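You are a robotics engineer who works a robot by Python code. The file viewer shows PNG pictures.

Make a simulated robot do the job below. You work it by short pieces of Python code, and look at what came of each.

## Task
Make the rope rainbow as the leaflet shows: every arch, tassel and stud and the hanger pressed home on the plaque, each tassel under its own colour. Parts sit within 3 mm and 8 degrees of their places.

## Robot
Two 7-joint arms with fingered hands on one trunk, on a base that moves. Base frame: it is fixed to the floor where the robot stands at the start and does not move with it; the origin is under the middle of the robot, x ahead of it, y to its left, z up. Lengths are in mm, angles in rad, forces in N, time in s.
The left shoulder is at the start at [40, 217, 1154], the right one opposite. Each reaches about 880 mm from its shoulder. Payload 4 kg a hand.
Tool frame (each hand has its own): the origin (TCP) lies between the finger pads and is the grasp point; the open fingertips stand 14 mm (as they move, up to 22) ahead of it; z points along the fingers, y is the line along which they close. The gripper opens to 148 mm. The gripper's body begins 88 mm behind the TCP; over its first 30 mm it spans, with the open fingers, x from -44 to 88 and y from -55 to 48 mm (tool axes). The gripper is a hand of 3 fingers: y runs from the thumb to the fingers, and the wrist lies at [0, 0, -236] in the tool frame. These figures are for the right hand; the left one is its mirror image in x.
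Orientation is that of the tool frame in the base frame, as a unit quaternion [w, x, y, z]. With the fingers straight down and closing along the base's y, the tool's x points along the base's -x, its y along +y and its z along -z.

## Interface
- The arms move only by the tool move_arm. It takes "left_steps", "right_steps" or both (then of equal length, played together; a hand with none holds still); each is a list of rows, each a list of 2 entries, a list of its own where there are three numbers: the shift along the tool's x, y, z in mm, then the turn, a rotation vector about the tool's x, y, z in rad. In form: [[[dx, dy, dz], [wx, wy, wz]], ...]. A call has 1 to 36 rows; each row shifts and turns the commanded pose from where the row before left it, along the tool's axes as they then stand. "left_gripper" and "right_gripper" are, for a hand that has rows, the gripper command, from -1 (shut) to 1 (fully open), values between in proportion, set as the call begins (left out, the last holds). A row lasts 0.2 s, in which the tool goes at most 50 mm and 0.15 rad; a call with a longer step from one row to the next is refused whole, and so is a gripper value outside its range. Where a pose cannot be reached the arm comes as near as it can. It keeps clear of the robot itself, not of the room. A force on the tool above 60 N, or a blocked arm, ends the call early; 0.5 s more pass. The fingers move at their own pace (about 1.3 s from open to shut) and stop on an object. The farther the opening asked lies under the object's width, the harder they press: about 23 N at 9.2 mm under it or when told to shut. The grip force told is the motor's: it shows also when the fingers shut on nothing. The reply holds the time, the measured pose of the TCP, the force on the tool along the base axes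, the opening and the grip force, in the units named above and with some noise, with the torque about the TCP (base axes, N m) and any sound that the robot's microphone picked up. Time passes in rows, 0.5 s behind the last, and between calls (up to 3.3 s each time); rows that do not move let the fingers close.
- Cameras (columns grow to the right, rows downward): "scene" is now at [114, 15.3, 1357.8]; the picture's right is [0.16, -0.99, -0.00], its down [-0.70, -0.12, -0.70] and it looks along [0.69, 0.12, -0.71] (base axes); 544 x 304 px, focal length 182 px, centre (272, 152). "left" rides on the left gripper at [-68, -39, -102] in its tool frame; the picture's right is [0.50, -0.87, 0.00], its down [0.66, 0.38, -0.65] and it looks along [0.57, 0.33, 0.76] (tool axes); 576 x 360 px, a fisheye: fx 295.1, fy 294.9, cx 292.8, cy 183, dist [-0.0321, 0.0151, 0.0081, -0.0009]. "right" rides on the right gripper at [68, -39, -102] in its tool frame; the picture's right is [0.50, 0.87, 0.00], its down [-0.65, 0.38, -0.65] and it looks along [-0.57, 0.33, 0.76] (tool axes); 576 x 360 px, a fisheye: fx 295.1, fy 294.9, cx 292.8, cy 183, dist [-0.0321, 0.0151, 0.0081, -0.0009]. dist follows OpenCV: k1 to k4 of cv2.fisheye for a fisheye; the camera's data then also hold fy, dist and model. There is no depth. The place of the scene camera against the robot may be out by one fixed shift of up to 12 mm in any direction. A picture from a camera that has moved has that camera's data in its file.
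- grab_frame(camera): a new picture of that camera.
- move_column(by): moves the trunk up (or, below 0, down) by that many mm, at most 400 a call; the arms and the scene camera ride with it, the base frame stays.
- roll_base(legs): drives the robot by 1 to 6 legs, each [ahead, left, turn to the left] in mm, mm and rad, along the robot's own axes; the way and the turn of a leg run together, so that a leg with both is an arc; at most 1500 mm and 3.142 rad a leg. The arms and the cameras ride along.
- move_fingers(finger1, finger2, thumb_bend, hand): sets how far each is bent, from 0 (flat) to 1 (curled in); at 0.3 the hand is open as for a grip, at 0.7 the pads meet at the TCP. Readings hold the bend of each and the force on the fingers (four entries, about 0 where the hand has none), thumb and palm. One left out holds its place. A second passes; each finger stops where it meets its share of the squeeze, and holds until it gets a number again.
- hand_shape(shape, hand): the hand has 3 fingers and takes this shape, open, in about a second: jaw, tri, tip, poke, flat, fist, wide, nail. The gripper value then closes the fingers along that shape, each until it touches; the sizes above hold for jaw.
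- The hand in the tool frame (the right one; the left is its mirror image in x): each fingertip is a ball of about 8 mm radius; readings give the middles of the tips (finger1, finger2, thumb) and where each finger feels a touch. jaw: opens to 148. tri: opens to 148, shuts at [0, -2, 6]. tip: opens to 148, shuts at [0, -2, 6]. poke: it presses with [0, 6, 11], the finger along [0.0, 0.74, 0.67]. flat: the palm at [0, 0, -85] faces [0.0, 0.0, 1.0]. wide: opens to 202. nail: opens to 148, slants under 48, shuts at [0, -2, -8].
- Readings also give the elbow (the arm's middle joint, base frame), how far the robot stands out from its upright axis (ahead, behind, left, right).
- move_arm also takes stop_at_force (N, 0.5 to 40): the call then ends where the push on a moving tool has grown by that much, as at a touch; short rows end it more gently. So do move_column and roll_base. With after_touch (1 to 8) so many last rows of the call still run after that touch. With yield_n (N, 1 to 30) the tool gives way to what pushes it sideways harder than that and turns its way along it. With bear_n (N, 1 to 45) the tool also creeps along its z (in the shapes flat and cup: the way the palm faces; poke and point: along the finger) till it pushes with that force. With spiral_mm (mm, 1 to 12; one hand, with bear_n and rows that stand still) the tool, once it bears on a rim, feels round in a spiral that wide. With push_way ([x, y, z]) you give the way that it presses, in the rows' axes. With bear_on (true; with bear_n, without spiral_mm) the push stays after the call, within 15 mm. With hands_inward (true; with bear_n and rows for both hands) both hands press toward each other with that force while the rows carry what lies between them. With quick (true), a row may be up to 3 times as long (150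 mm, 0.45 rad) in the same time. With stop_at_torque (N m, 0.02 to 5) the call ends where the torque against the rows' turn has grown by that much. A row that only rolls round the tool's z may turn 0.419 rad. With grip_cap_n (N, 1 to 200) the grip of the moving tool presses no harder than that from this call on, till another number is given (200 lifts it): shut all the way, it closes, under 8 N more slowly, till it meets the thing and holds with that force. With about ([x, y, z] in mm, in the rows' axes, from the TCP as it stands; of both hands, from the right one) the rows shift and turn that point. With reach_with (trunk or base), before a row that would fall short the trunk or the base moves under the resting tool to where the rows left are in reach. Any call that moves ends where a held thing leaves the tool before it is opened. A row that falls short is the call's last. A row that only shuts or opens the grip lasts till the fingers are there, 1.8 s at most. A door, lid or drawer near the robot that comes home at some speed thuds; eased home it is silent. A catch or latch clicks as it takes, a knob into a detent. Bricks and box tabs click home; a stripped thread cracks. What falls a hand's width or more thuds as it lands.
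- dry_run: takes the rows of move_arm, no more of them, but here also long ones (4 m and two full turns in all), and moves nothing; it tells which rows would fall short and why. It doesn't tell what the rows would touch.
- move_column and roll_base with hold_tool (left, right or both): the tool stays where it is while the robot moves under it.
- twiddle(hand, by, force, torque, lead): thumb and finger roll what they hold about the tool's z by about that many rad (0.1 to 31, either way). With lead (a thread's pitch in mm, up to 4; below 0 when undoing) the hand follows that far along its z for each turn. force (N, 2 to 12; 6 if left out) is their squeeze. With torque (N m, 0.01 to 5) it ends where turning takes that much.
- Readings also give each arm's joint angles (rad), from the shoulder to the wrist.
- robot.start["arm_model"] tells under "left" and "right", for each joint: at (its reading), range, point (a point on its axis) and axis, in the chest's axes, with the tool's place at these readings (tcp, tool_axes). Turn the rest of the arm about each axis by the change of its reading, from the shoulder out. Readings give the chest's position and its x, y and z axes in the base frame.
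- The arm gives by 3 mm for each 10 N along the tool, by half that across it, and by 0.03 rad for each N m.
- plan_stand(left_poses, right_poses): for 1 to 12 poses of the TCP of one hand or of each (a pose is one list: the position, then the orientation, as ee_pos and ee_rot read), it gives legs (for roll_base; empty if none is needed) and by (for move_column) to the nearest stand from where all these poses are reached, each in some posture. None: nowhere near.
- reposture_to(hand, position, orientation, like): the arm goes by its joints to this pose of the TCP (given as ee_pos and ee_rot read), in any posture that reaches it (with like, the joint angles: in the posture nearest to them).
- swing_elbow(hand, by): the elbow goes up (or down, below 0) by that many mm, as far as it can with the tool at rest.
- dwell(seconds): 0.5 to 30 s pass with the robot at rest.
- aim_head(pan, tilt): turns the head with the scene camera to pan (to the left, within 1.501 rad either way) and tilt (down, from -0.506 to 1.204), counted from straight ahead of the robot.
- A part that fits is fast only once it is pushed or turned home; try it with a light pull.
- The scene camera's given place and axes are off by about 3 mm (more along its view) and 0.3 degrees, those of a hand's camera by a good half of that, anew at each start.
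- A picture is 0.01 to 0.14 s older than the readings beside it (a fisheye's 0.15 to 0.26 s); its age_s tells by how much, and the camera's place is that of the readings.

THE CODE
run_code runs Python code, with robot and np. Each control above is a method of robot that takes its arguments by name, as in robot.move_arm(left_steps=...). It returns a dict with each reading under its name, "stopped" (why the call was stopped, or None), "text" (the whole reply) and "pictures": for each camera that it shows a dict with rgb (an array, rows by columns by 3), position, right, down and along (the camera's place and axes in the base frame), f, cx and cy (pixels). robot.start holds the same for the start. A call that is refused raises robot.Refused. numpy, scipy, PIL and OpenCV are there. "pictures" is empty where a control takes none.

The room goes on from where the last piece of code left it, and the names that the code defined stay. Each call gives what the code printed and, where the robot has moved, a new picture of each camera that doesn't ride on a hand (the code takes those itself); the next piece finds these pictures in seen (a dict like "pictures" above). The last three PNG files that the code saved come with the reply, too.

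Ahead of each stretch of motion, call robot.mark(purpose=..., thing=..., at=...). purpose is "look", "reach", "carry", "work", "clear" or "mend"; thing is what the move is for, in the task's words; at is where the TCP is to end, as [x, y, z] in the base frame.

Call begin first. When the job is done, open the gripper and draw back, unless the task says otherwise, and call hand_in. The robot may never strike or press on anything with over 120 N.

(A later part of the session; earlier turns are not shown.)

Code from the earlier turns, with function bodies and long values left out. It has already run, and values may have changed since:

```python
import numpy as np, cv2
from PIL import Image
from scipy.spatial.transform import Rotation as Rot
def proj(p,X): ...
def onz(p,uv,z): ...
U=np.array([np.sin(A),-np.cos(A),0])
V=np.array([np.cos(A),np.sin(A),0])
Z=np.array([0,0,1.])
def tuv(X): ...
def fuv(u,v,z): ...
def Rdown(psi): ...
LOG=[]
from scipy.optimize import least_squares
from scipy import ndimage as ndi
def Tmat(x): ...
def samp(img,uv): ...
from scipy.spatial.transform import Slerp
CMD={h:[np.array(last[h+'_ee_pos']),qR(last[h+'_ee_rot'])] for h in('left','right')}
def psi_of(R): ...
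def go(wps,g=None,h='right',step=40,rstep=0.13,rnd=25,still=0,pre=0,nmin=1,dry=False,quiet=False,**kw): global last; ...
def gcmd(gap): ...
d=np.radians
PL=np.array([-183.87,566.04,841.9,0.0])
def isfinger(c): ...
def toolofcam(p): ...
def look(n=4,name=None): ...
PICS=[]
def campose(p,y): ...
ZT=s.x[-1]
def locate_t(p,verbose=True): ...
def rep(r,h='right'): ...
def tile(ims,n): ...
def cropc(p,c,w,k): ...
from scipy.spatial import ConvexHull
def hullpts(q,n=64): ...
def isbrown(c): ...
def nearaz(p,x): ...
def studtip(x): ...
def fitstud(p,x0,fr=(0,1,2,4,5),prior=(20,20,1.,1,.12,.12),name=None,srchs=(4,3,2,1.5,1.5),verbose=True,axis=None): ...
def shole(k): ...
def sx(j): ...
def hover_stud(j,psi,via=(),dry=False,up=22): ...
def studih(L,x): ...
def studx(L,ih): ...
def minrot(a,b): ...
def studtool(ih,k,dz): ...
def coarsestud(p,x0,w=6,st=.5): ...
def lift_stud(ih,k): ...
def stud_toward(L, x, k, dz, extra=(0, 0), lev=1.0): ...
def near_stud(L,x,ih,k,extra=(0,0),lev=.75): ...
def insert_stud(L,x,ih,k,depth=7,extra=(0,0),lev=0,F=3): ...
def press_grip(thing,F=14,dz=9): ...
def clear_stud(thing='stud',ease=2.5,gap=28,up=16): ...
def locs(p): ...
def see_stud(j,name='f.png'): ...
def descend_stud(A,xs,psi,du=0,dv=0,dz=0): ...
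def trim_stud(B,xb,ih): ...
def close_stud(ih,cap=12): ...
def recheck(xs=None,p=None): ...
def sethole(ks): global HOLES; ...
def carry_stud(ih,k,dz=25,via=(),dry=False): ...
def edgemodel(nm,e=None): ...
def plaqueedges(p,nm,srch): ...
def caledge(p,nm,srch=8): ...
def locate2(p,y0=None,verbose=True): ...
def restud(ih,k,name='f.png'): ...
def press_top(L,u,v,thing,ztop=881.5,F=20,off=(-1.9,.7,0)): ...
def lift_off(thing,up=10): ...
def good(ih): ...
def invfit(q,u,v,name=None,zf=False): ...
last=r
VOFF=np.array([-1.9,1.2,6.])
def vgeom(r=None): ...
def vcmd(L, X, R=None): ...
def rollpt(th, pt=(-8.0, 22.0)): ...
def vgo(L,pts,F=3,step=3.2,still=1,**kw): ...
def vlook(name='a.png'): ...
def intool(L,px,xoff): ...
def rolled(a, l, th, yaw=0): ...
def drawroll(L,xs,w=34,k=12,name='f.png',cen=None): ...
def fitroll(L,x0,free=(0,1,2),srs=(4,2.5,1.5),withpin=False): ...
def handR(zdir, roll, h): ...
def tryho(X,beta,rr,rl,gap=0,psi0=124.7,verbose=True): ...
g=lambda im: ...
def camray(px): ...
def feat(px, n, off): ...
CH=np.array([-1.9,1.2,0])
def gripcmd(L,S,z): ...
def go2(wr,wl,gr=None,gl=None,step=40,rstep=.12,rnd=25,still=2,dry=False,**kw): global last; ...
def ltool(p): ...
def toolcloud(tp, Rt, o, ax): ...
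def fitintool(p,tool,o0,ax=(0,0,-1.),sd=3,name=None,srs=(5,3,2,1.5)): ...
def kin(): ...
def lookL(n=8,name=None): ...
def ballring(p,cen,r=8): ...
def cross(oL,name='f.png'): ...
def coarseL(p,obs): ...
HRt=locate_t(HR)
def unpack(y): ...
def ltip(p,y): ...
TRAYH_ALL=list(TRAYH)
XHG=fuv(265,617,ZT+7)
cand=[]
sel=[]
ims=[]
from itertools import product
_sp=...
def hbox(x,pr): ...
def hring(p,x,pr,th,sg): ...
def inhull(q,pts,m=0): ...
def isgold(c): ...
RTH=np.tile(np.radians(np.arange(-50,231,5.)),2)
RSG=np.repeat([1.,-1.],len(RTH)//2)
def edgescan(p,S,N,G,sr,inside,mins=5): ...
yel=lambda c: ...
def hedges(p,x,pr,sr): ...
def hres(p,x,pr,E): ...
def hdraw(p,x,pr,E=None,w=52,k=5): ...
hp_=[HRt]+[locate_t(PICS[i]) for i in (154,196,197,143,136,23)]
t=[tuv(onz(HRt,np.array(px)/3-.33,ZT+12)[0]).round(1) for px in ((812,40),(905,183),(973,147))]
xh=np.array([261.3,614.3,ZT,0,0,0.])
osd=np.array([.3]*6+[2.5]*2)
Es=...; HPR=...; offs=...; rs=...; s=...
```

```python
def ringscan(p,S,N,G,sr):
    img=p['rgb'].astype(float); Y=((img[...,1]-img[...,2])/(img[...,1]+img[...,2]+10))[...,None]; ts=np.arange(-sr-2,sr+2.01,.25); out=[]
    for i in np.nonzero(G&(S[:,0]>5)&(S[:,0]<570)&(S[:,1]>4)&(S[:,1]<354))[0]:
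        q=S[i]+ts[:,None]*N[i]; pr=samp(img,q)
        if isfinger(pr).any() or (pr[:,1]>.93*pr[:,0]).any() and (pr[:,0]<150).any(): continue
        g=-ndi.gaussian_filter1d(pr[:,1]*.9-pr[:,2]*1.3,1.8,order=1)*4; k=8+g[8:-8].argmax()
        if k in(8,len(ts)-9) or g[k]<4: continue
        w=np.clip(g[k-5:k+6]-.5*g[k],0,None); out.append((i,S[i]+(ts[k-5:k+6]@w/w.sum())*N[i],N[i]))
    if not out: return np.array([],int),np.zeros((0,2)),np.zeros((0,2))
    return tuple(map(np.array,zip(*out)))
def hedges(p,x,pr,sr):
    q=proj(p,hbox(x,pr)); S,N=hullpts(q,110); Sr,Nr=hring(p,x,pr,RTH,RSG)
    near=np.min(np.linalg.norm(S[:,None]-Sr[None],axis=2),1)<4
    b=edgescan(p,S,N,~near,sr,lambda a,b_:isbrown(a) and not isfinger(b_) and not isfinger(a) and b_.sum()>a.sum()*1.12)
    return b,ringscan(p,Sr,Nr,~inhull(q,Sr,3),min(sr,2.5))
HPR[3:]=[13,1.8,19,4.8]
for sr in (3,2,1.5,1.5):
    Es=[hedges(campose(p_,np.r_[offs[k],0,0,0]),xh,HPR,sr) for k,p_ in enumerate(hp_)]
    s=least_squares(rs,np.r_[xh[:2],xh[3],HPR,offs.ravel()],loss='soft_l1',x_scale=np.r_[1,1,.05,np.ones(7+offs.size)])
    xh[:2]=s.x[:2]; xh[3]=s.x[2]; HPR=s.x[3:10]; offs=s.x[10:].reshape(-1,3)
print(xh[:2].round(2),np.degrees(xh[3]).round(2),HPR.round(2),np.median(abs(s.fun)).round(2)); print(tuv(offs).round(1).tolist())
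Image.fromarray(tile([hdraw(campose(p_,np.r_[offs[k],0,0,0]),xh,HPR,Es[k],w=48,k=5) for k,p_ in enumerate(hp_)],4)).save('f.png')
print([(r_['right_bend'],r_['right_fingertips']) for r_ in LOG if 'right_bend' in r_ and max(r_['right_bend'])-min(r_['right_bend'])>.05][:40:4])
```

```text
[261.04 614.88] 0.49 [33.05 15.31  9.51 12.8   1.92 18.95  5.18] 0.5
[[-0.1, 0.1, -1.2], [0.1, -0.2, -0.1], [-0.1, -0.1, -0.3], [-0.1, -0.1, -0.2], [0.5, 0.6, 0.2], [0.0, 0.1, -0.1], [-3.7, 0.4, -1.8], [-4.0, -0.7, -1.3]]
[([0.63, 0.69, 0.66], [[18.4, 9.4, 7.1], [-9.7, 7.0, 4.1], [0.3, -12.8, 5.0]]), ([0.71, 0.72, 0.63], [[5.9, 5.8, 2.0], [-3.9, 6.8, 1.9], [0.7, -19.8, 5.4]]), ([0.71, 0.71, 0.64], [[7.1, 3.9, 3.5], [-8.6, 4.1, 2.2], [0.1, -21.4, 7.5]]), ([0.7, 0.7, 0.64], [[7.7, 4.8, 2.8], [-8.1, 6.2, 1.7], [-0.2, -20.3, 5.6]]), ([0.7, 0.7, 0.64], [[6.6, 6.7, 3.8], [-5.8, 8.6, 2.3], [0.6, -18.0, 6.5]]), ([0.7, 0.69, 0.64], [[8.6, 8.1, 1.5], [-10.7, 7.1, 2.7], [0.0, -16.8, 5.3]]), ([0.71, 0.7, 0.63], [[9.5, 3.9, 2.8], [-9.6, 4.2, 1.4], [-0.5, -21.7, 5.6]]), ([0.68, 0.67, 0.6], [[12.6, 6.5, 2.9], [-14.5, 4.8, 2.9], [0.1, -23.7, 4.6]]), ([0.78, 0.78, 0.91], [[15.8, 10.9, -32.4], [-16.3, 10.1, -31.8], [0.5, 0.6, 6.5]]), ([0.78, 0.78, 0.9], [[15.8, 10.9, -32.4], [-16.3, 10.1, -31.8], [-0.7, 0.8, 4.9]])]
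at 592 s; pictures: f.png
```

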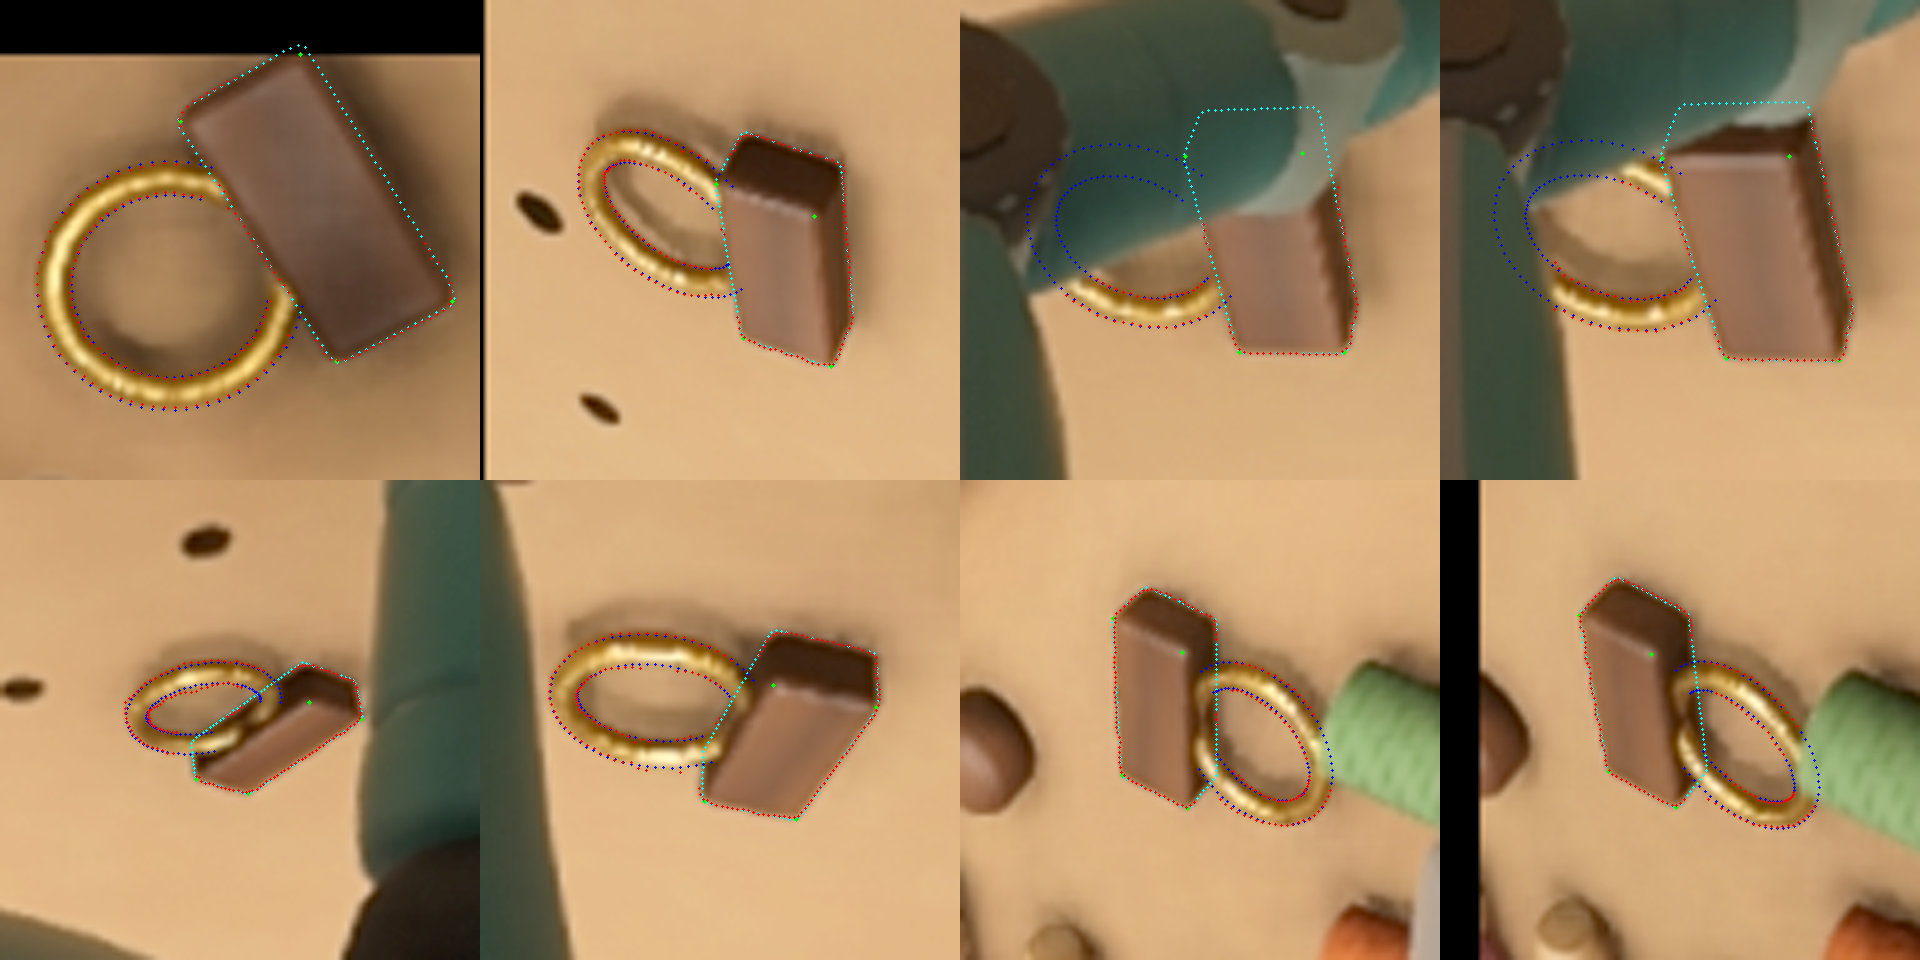

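```python
lift_off('stud',10)
HC=np.array([0,-1.5,20.2])
def hgrip(x,psi=180):
    Rh,o=Tmat(x); R=Rh@np.c_[U,V,Z].T@Rdown(d(psi)); return o+Rh@HC-R@CH,R
P,R=hgrip(xh); c,Rc=CMD['right']; sl=Slerp([0,1],Rot.from_matrix([Rc,R]))
WH=[(c+fuv(15,-5,22),sl(.08).as_matrix()),(P+fuv(-25,8,45),sl(.95).as_matrix()),(P+Z*30,R),(P+Z*17,R)]
xT=np.array([PL[0],PL[1]+188,PL[2],0,0,0.]); PT,RT=hgrip(xT)
go(WH+[(P,R),(P+Z*50,R),(PT+Z*40,RT),(PT-Z*5,RT)],dry=True,step=48)
```

```text
[]
22 every row is in reach
right fingertips at the last pose, as now bent (base frame): [[662.0, 396.0, 849.0], [659.0, 406.0, 849.0], [668.0, 404.0, 849.0]]
at 592 s; pictures: scene
```

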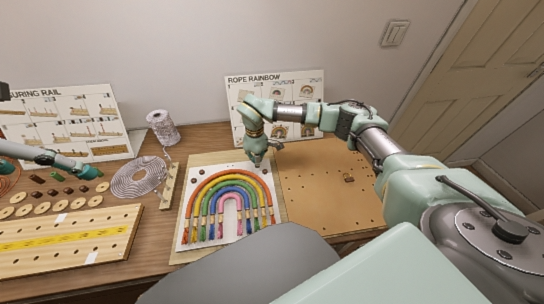

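```python
sethole(['L1','L2','R1','R2'])
def fithanger(p,x0,fr=(0,1,2,3),prior=(20,20,.5,.2,.05,.05),srs=(4,2.5,1.5,1.5),name='f.png',xp=None):
    x=np.array(x0,float); xp=np.array(x0 if xp is None else xp,float); fr=list(fr); pr_=np.array(prior)[fr]
    for sr in srs:
        E=hedges(p,x,HPR,sr)
        def rs(y):
            xx=x.copy(); xx[fr]=y; return np.r_[hres(p,xx,HPR,E),(y-xp[fr])/pr_]
        s=least_squares(rs,x[fr],loss='soft_l1',x_scale=np.array([1,1,1,.05,.05,.05])[fr]); x[fr]=s.x
    sd=np.sqrt(np.diag(np.linalg.inv(s.jac.T@s.jac)))
    print('hanger',x[:3].round(2),np.degrees(x[3:]).round(1),'sd',sd.round(3),'n',len(E[0][0]),len(E[1][0]),'med',np.median(abs(s.fun)).round(2))
    if name: Image.fromarray(hdraw(p,x,HPR,E,w=62,k=9)).save(name)
    return x
def tipsin(L,x,r=None):
    tp,Rt=toolofcam(L); Rh,o=Tmat(x); t=(np.array((r or last)['right_fingertips'])+VOFF)@Rt.T+tp; print('tips in the hanger frame',((t-o)@Rh).round(1).tolist(),'centre',((tp+Rt@CH-o)@Rh).round(2),'yaw',np.degrees(psi_of(Rt)-x[3]).round(1))
robot.mark(purpose='reach',thing='hanger',at=P.tolist())
r=go(WH,g=gcmd(42),grip_cap_n=14,step=42,rnd=22,still=2); print(r['right_bend'])
A=locate_t(look(8,'a.png')); xa=fithanger(A,xh); tipsin(A,xa)
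```

```text
t=595.7 stop= uvz=[265.5 615.1 873.3] psi=180.5 zax=[-0.003 -0.002 -1.   ] F=[0.1 0.2 0. ] gap=43.2 grip=0.1 ff=[0.0, 0.0, 0.0, 0.0, 0.1, 0.0] tips=[[24.8, 15.1, 6.2], [-25.8, 14.7, 5.9], [-0.1, -29.5, 5.5]]  []
[0.59, 0.59, 0.58]
cam-tool [264.  616.3 873.1] -meas [-1.5  1.1 -0.2] -cmd [ 1.1  1.7 -2.7] rot-cmd [-0.0014  0.0026 -0.0017]
tray holes 13 shift [ 0.12 -0.49  1.21] sd [0.12 0.1  0.13] rms px 0.07
hanger [261.52 615.09 839.83] [0.7 0.  0. ] sd [0.108 0.074 0.217 0.002] n 71 58 med 0.8
tips in the hanger frame [[25.6, -15.9, 22.3], [-25.0, -15.3, 22.7], [0.9, 28.8, 22.9]] centre [ 0.84 -0.66 34.48] yaw 179.7
at 596 s; pictures: scene, a.png, f.png
```

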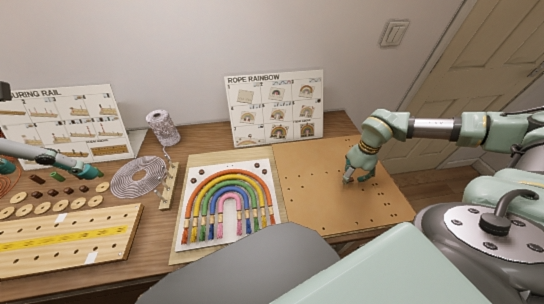

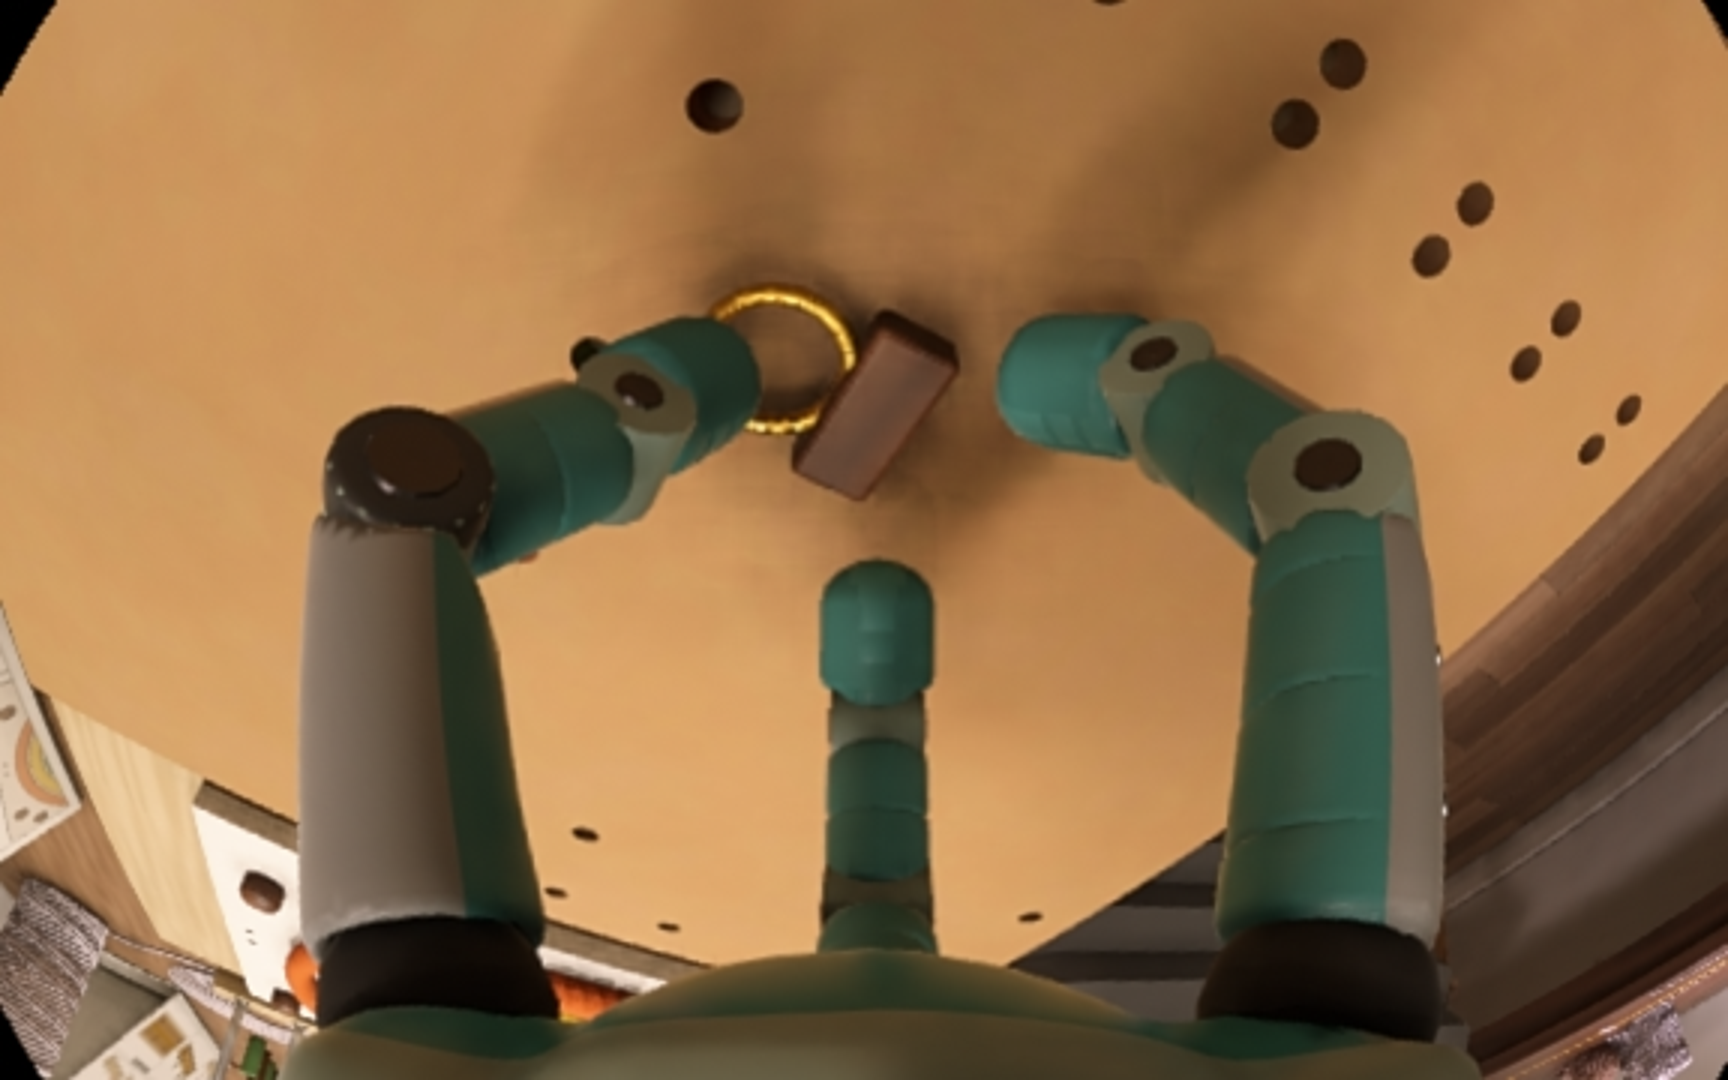

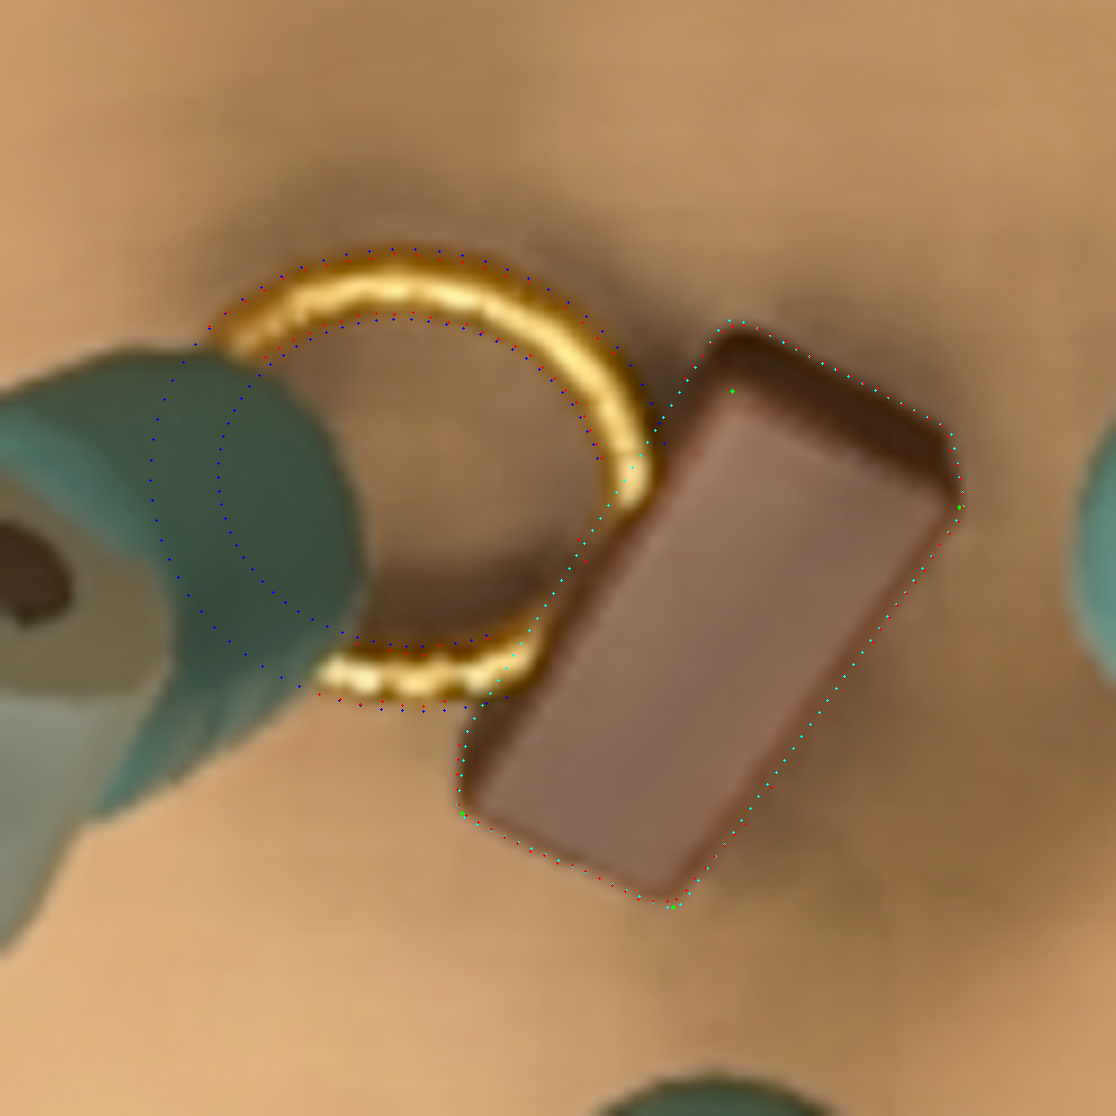

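```python
r=robot.move_fingers(thumb_bend=0.63,hand='right'); last=r; LOG.append(r); rep(r); print(r['right_bend'])
A2=locate_t(look(8))
def hbox(x,pr):
    R,o=Tmat(x); L_,W_,H_=pr[:3]; rr=1.5
    C=np.array([[a*(L_/2-rr),b*(W_/2-rr),H_/2+c*(H_/2-rr)] for a,b,c in product((-1,1),repeat=3)])
    return o+(C[:,None]+rr*_sp[None]).reshape(-1,3)@R.T
def calh(ps,osd):
    global HPR,xh
    offs=np.zeros((len(ps),3)); osd=np.array(osd,float)
    for sr in (2,1.5,1.5):
        Es=[hedges(campose(p_,np.r_[offs[k],0,0,0]),xh,HPR,sr) for k,p_ in enumerate(ps)]
        def rs(y):
            x=np.array([y[0],y[1],ZT,y[2],0,0]); O=y[10:].reshape(-1,3)
            return np.r_[np.concatenate([hres(campose(p_,np.r_[O[k],0,0,0]),x,y[3:10],Es[k]) for k,p_ in enumerate(ps)]),(O/osd[:,None]).ravel()]
        s=least_squares(rs,np.r_[xh[:2],xh[3],HPR,offs.ravel()],loss='soft_l1',x_scale=np.r_[1,1,.05,np.ones(7+offs.size)])
        xh[:2]=s.x[:2]; xh[3]=s.x[2]; HPR=s.x[3:10]; offs=s.x[10:].reshape(-1,3)
    print(xh[:2].round(2),np.degrees(xh[3]).round(2),HPR.round(2),np.median(abs(s.fun)).round(2),tuv(offs).round(1).tolist())
calh([A,A2,HRt,hp_[1],hp_[3],hp_[5]],[.05,.05,.1,.3,.3,.3])
xa=fithanger(A2,xh); tipsin(A2,xa)
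```

```text
t=596.6 stop= uvz=[264.4 614.  873.7] psi=180.5 zax=[-0.003 -0.002 -1.   ] F=[-0.3 -0.1 -0.5] gap=29.0 grip=0.1 ff=[0.0, 0.1, 0.1, 0.0, 0.0, 0.1] tips=[[24.8, 15.1, 6.2], [-25.8, 14.7, 5.9], [-0.1, -21.0, 6.2]]  []
[0.59, 0.59, 0.62]
cam-tool [263.3 615.7 873.8] -meas [-1.1  1.7  0.1] -cmd [ 0.4  1.2 -2. ] rot-cmd [-0.0019  0.0038 -0.0013]
tray holes 13 shift [-0.56  0.5   0.49] sd [0.11 0.1  0.11] rms px 0.05
[260.89 614.8 ] 0.5 [33.66 15.66  9.71 12.88  1.78 19.1   5.24] 0.5 [[0.0, 0.0, -0.0], [-0.0, 0.0, -0.0], [-0.1, -0.0, 0.0], [0.5, -0.5, 0.3], [-0.2, -0.3, 0.1], [0.4, 0.2, 0.3]]
hanger [261.07 614.87 838.97] [0.8 0.  0. ] sd [0.089 0.057 0.179 0.002] n 71 56 med 0.7
tips in the hanger frame [[24.7, -15.1, 23.0], [-25.9, -14.4, 23.4], [0.0, 21.1, 23.0]] centre [ 0.03  0.14 35.23] yaw 179.7
at 597 s; pictures: scene, f.png
```

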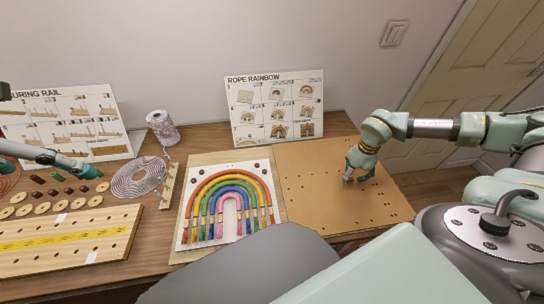

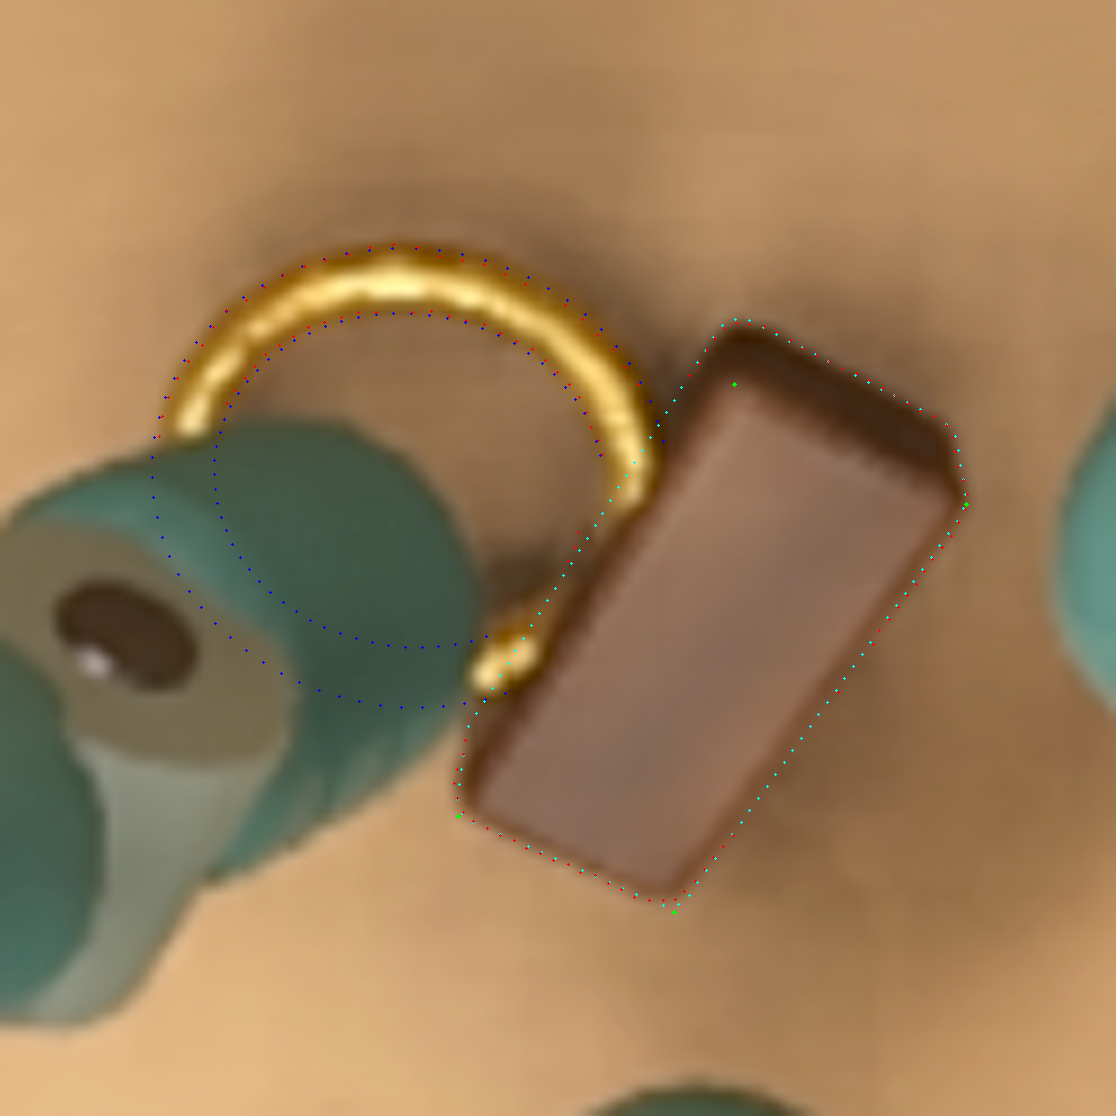

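```python
HC=np.array([0,-2.8,20.1])
def hcmd(L,x,dz=0):
    P,R=hgrip(x); tp,Rt=toolofcam(L); c,Rc=L['cmd']; return c+(P-tp)+Z*dz,R@Rt.T@Rc
x_=xa.copy(); x_[2]=ZT; x_[:2]=xh[:2]
P,R=hcmd(A2,x_,5)
r=go([(P+Z*5,R),(P,R)],step=4,rnd=2,still=2,stop_at_force=2.5)
if r['stopped']: CMD['right'][1]=R
B=locate_t(look(8)); xb=fithanger(B,xh,prior=(20,20,.3,.2,.05,.05)); tipsin(B,xb); print(r.get('right_touch'))
```

```text
t=598.0 stop= uvz=[262.8 611.8 864.1] psi=181.0 zax=[ 0.006  0.005 -1.   ] F=[ 0.4 -0.6  0.5] gap=29.0 grip=0.0 ff=[0.0, 0.1, 0.0, 0.0, 0.1, 0.0] tips=[[24.8, 15.1, 6.2], [-25.8, 14.7, 5.9], [-0.1, -21.0, 6.2]]  []
cam-tool [263.6 611.8 863.3] -meas [ 0.9  0.  -0.8] -cmd [ 0.9  0.2 -2.1] rot-cmd [ 0.0003 -0.0031  0.0005]
tray holes 12 shift [-0.5   1.16  1.39] sd [0.11 0.12 0.11] rms px 0.05
hanger [260.93 614.83 838.78] [0.3 0.  0. ] sd [0.081 0.052 0.153 0.002] n 68 47 med 0.59
tips in the hanger frame [[25.4, -17.8, 13.7], [-25.2, -18.0, 13.7], [0.1, 18.0, 13.7]] centre [ 0.39 -3.03 25.81] yaw 180.6
None
at 598 s; pictures: scene, f.png
```

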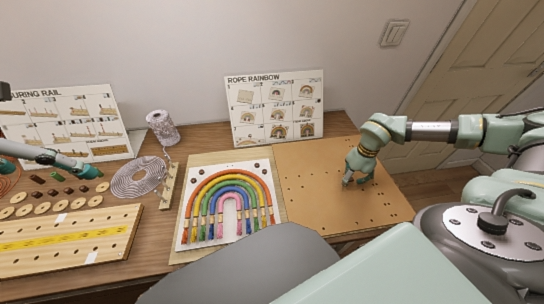

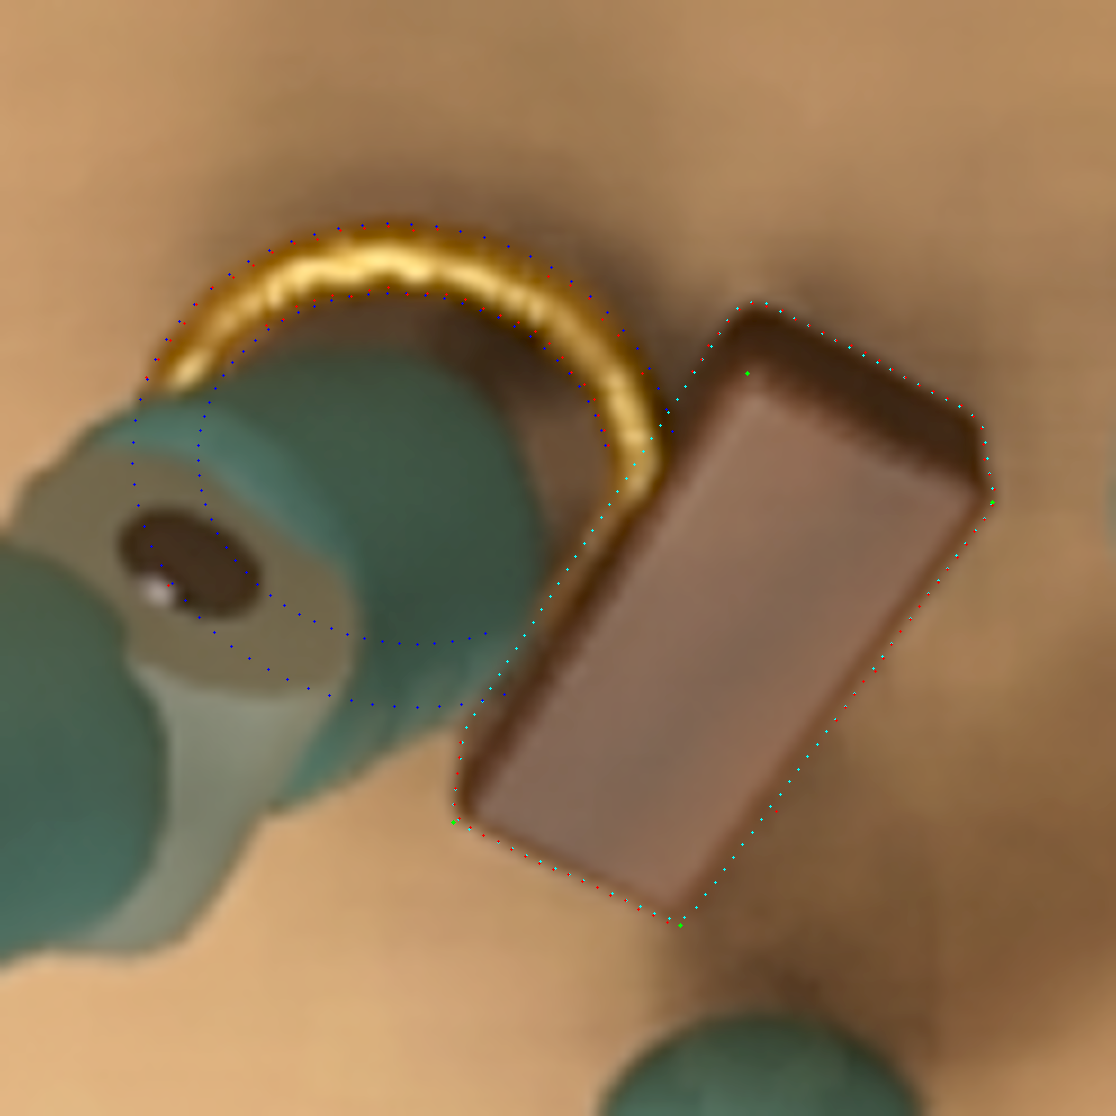

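```python
HC=np.array([0,-2.9,20.0]); x_=xb.copy(); x_[2]=ZT
P,R=hcmd(B,x_,0); R=CMD['right'][1]
r=go([(P,R)],step=2.5,still=2,stop_at_force=2.5)
if r['stopped']: CMD['right'][1]=R
B2=locate_t(look(8)); xb2=fithanger(B2,xb,fr=(0,1,2,3,4,5),prior=(20,20,.4,.2,.04,.04)); tipsin(B2,xb2); print(r.get('right_touch'))
```

```text
t=599.4 stop= uvz=[263.1 612.1 858.6] psi=180.9 zax=[ 0.009  0.002 -1.   ] F=[ 0.3 -0.2 -0.5] gap=29.0 grip=0.1 ff=[0.0, 0.1, 0.1, 0.0, 0.0, 0.0] tips=[[24.8, 15.1, 6.2], [-25.8, 14.7, 5.9], [-0.1, -21.0, 6.2]]  []
cam-tool [263.2 612.3 858.1] -meas [ 0.1  0.2 -0.5] -cmd [ 0.8  0.6 -1.3] rot-cmd [-0.0008 -0.0035 -0.0008]
tray holes 12 shift [-0.36  1.04  1.01] sd [0.11 0.14 0.15] rms px 0.17
hanger [260.94 614.94 838.75] [0.2 1.7 0.2] sd [0.163 0.076 0.247 0.003 0.006 0.008] n 71 35 med 0.42
tips in the hanger frame [[25.0, -17.4, 8.8], [-25.6, -17.6, 8.7], [-0.3, 18.4, 7.6]] centre [-0.04 -2.29 20.39] yaw 180.7
None
at 599 s; pictures: scene, f.png
```

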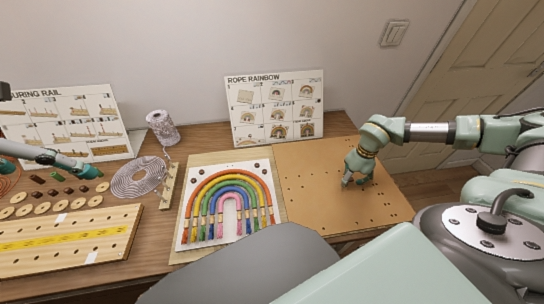

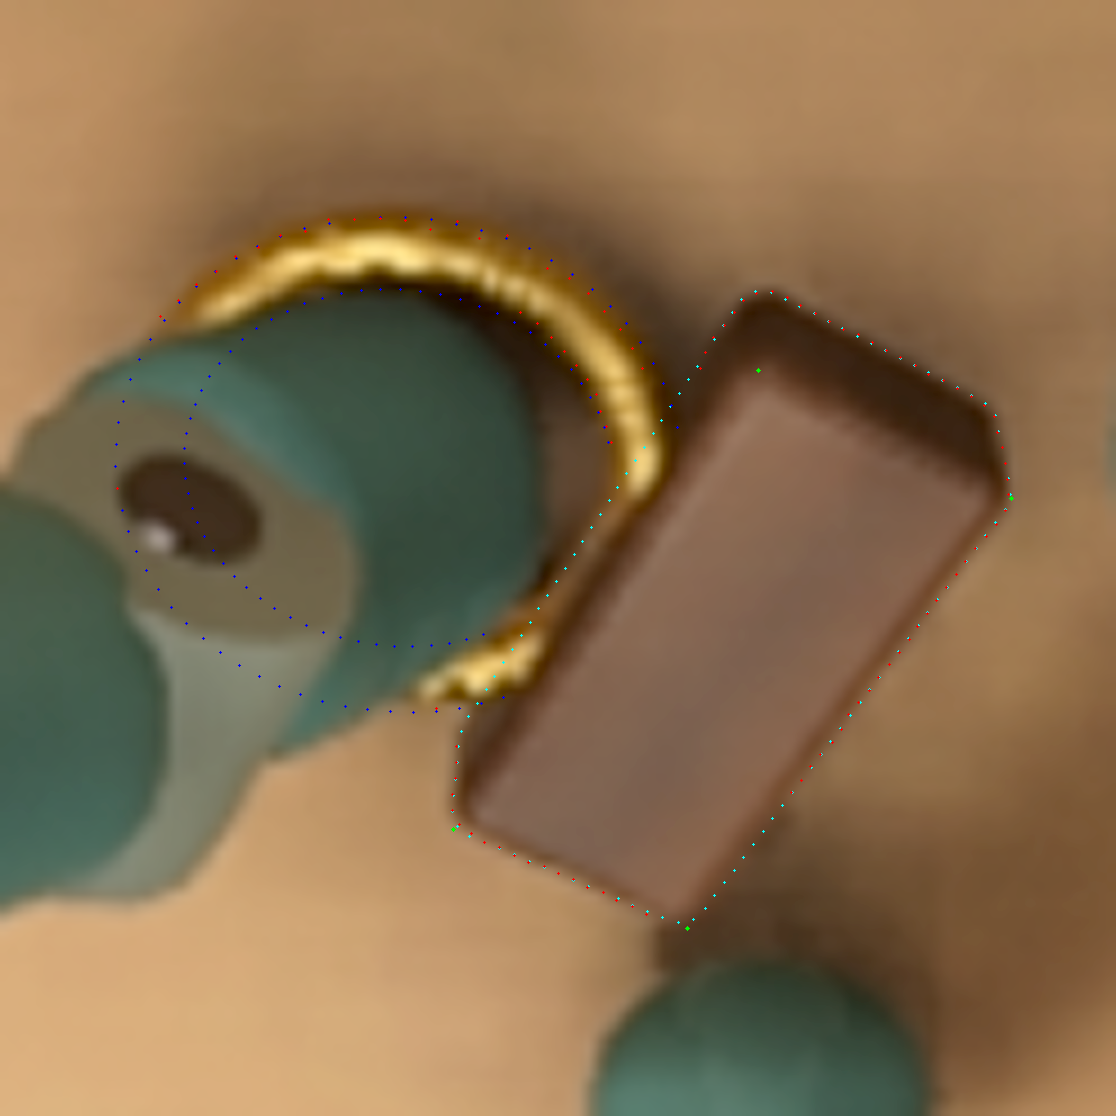

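```python
r=robot.move_fingers(finger1=0.68,finger2=0.68,thumb_bend=0.70,hand='right'); last=r; LOG.append(r); rep(r); print(r['right_bend'],r.get('right_touch'))
C=locate_t(look(8,'a.png')); xc=fithanger(C,xb2,fr=(0,1,2,3,4,5),prior=(20,20,.4,.2,.04,.04),xp=xb); tipsin(C,xc)
```

```text
t=600.8 stop= uvz=[263.  614.4 863.2] psi=181.0 zax=[ 0.004  0.008 -1.   ] F=[1.1 2.5 8.9] gap=17.9 grip=17.9 ff=[9.4, 13.4, 0.1, 0.0, 12.7, 0.0] tips=[[21.4, 14.1, 9.6], [-20.7, 14.3, 10.2], [-0.2, -10.5, 7.0]]  []
[0.59, 0.59, 0.7] [[18.9, 11.5, 12.8], [-19.0, 11.3, 12.1], [-0.9, -5.7, 7.0]]
cam-tool [264.  616.2 862.1] -meas [ 1.1  1.9 -1.1] -cmd [1.6 4.5 2.7] rot-cmd [ 0.0053 -0.0029  0.0022]
tray holes 12 shift [-1.94 -1.39  0.62] sd [0.1  0.13 0.11] rms px 0.07
hanger [260.28 612.7  839.14] [ 5.8 -7.5  1.4] sd [0.342 0.145 0.523 0.012 0.022 0.016] n 27 34 med 0.98
tips in the hanger frame [[20.1, -15.8, 6.5], [-21.9, -12.3, 5.1], [0.5, 10.0, 12.1]] centre [-0.58 -2.18 23.47] yaw 175.1
at 601 s; pictures: scene, a.png, f.png
```

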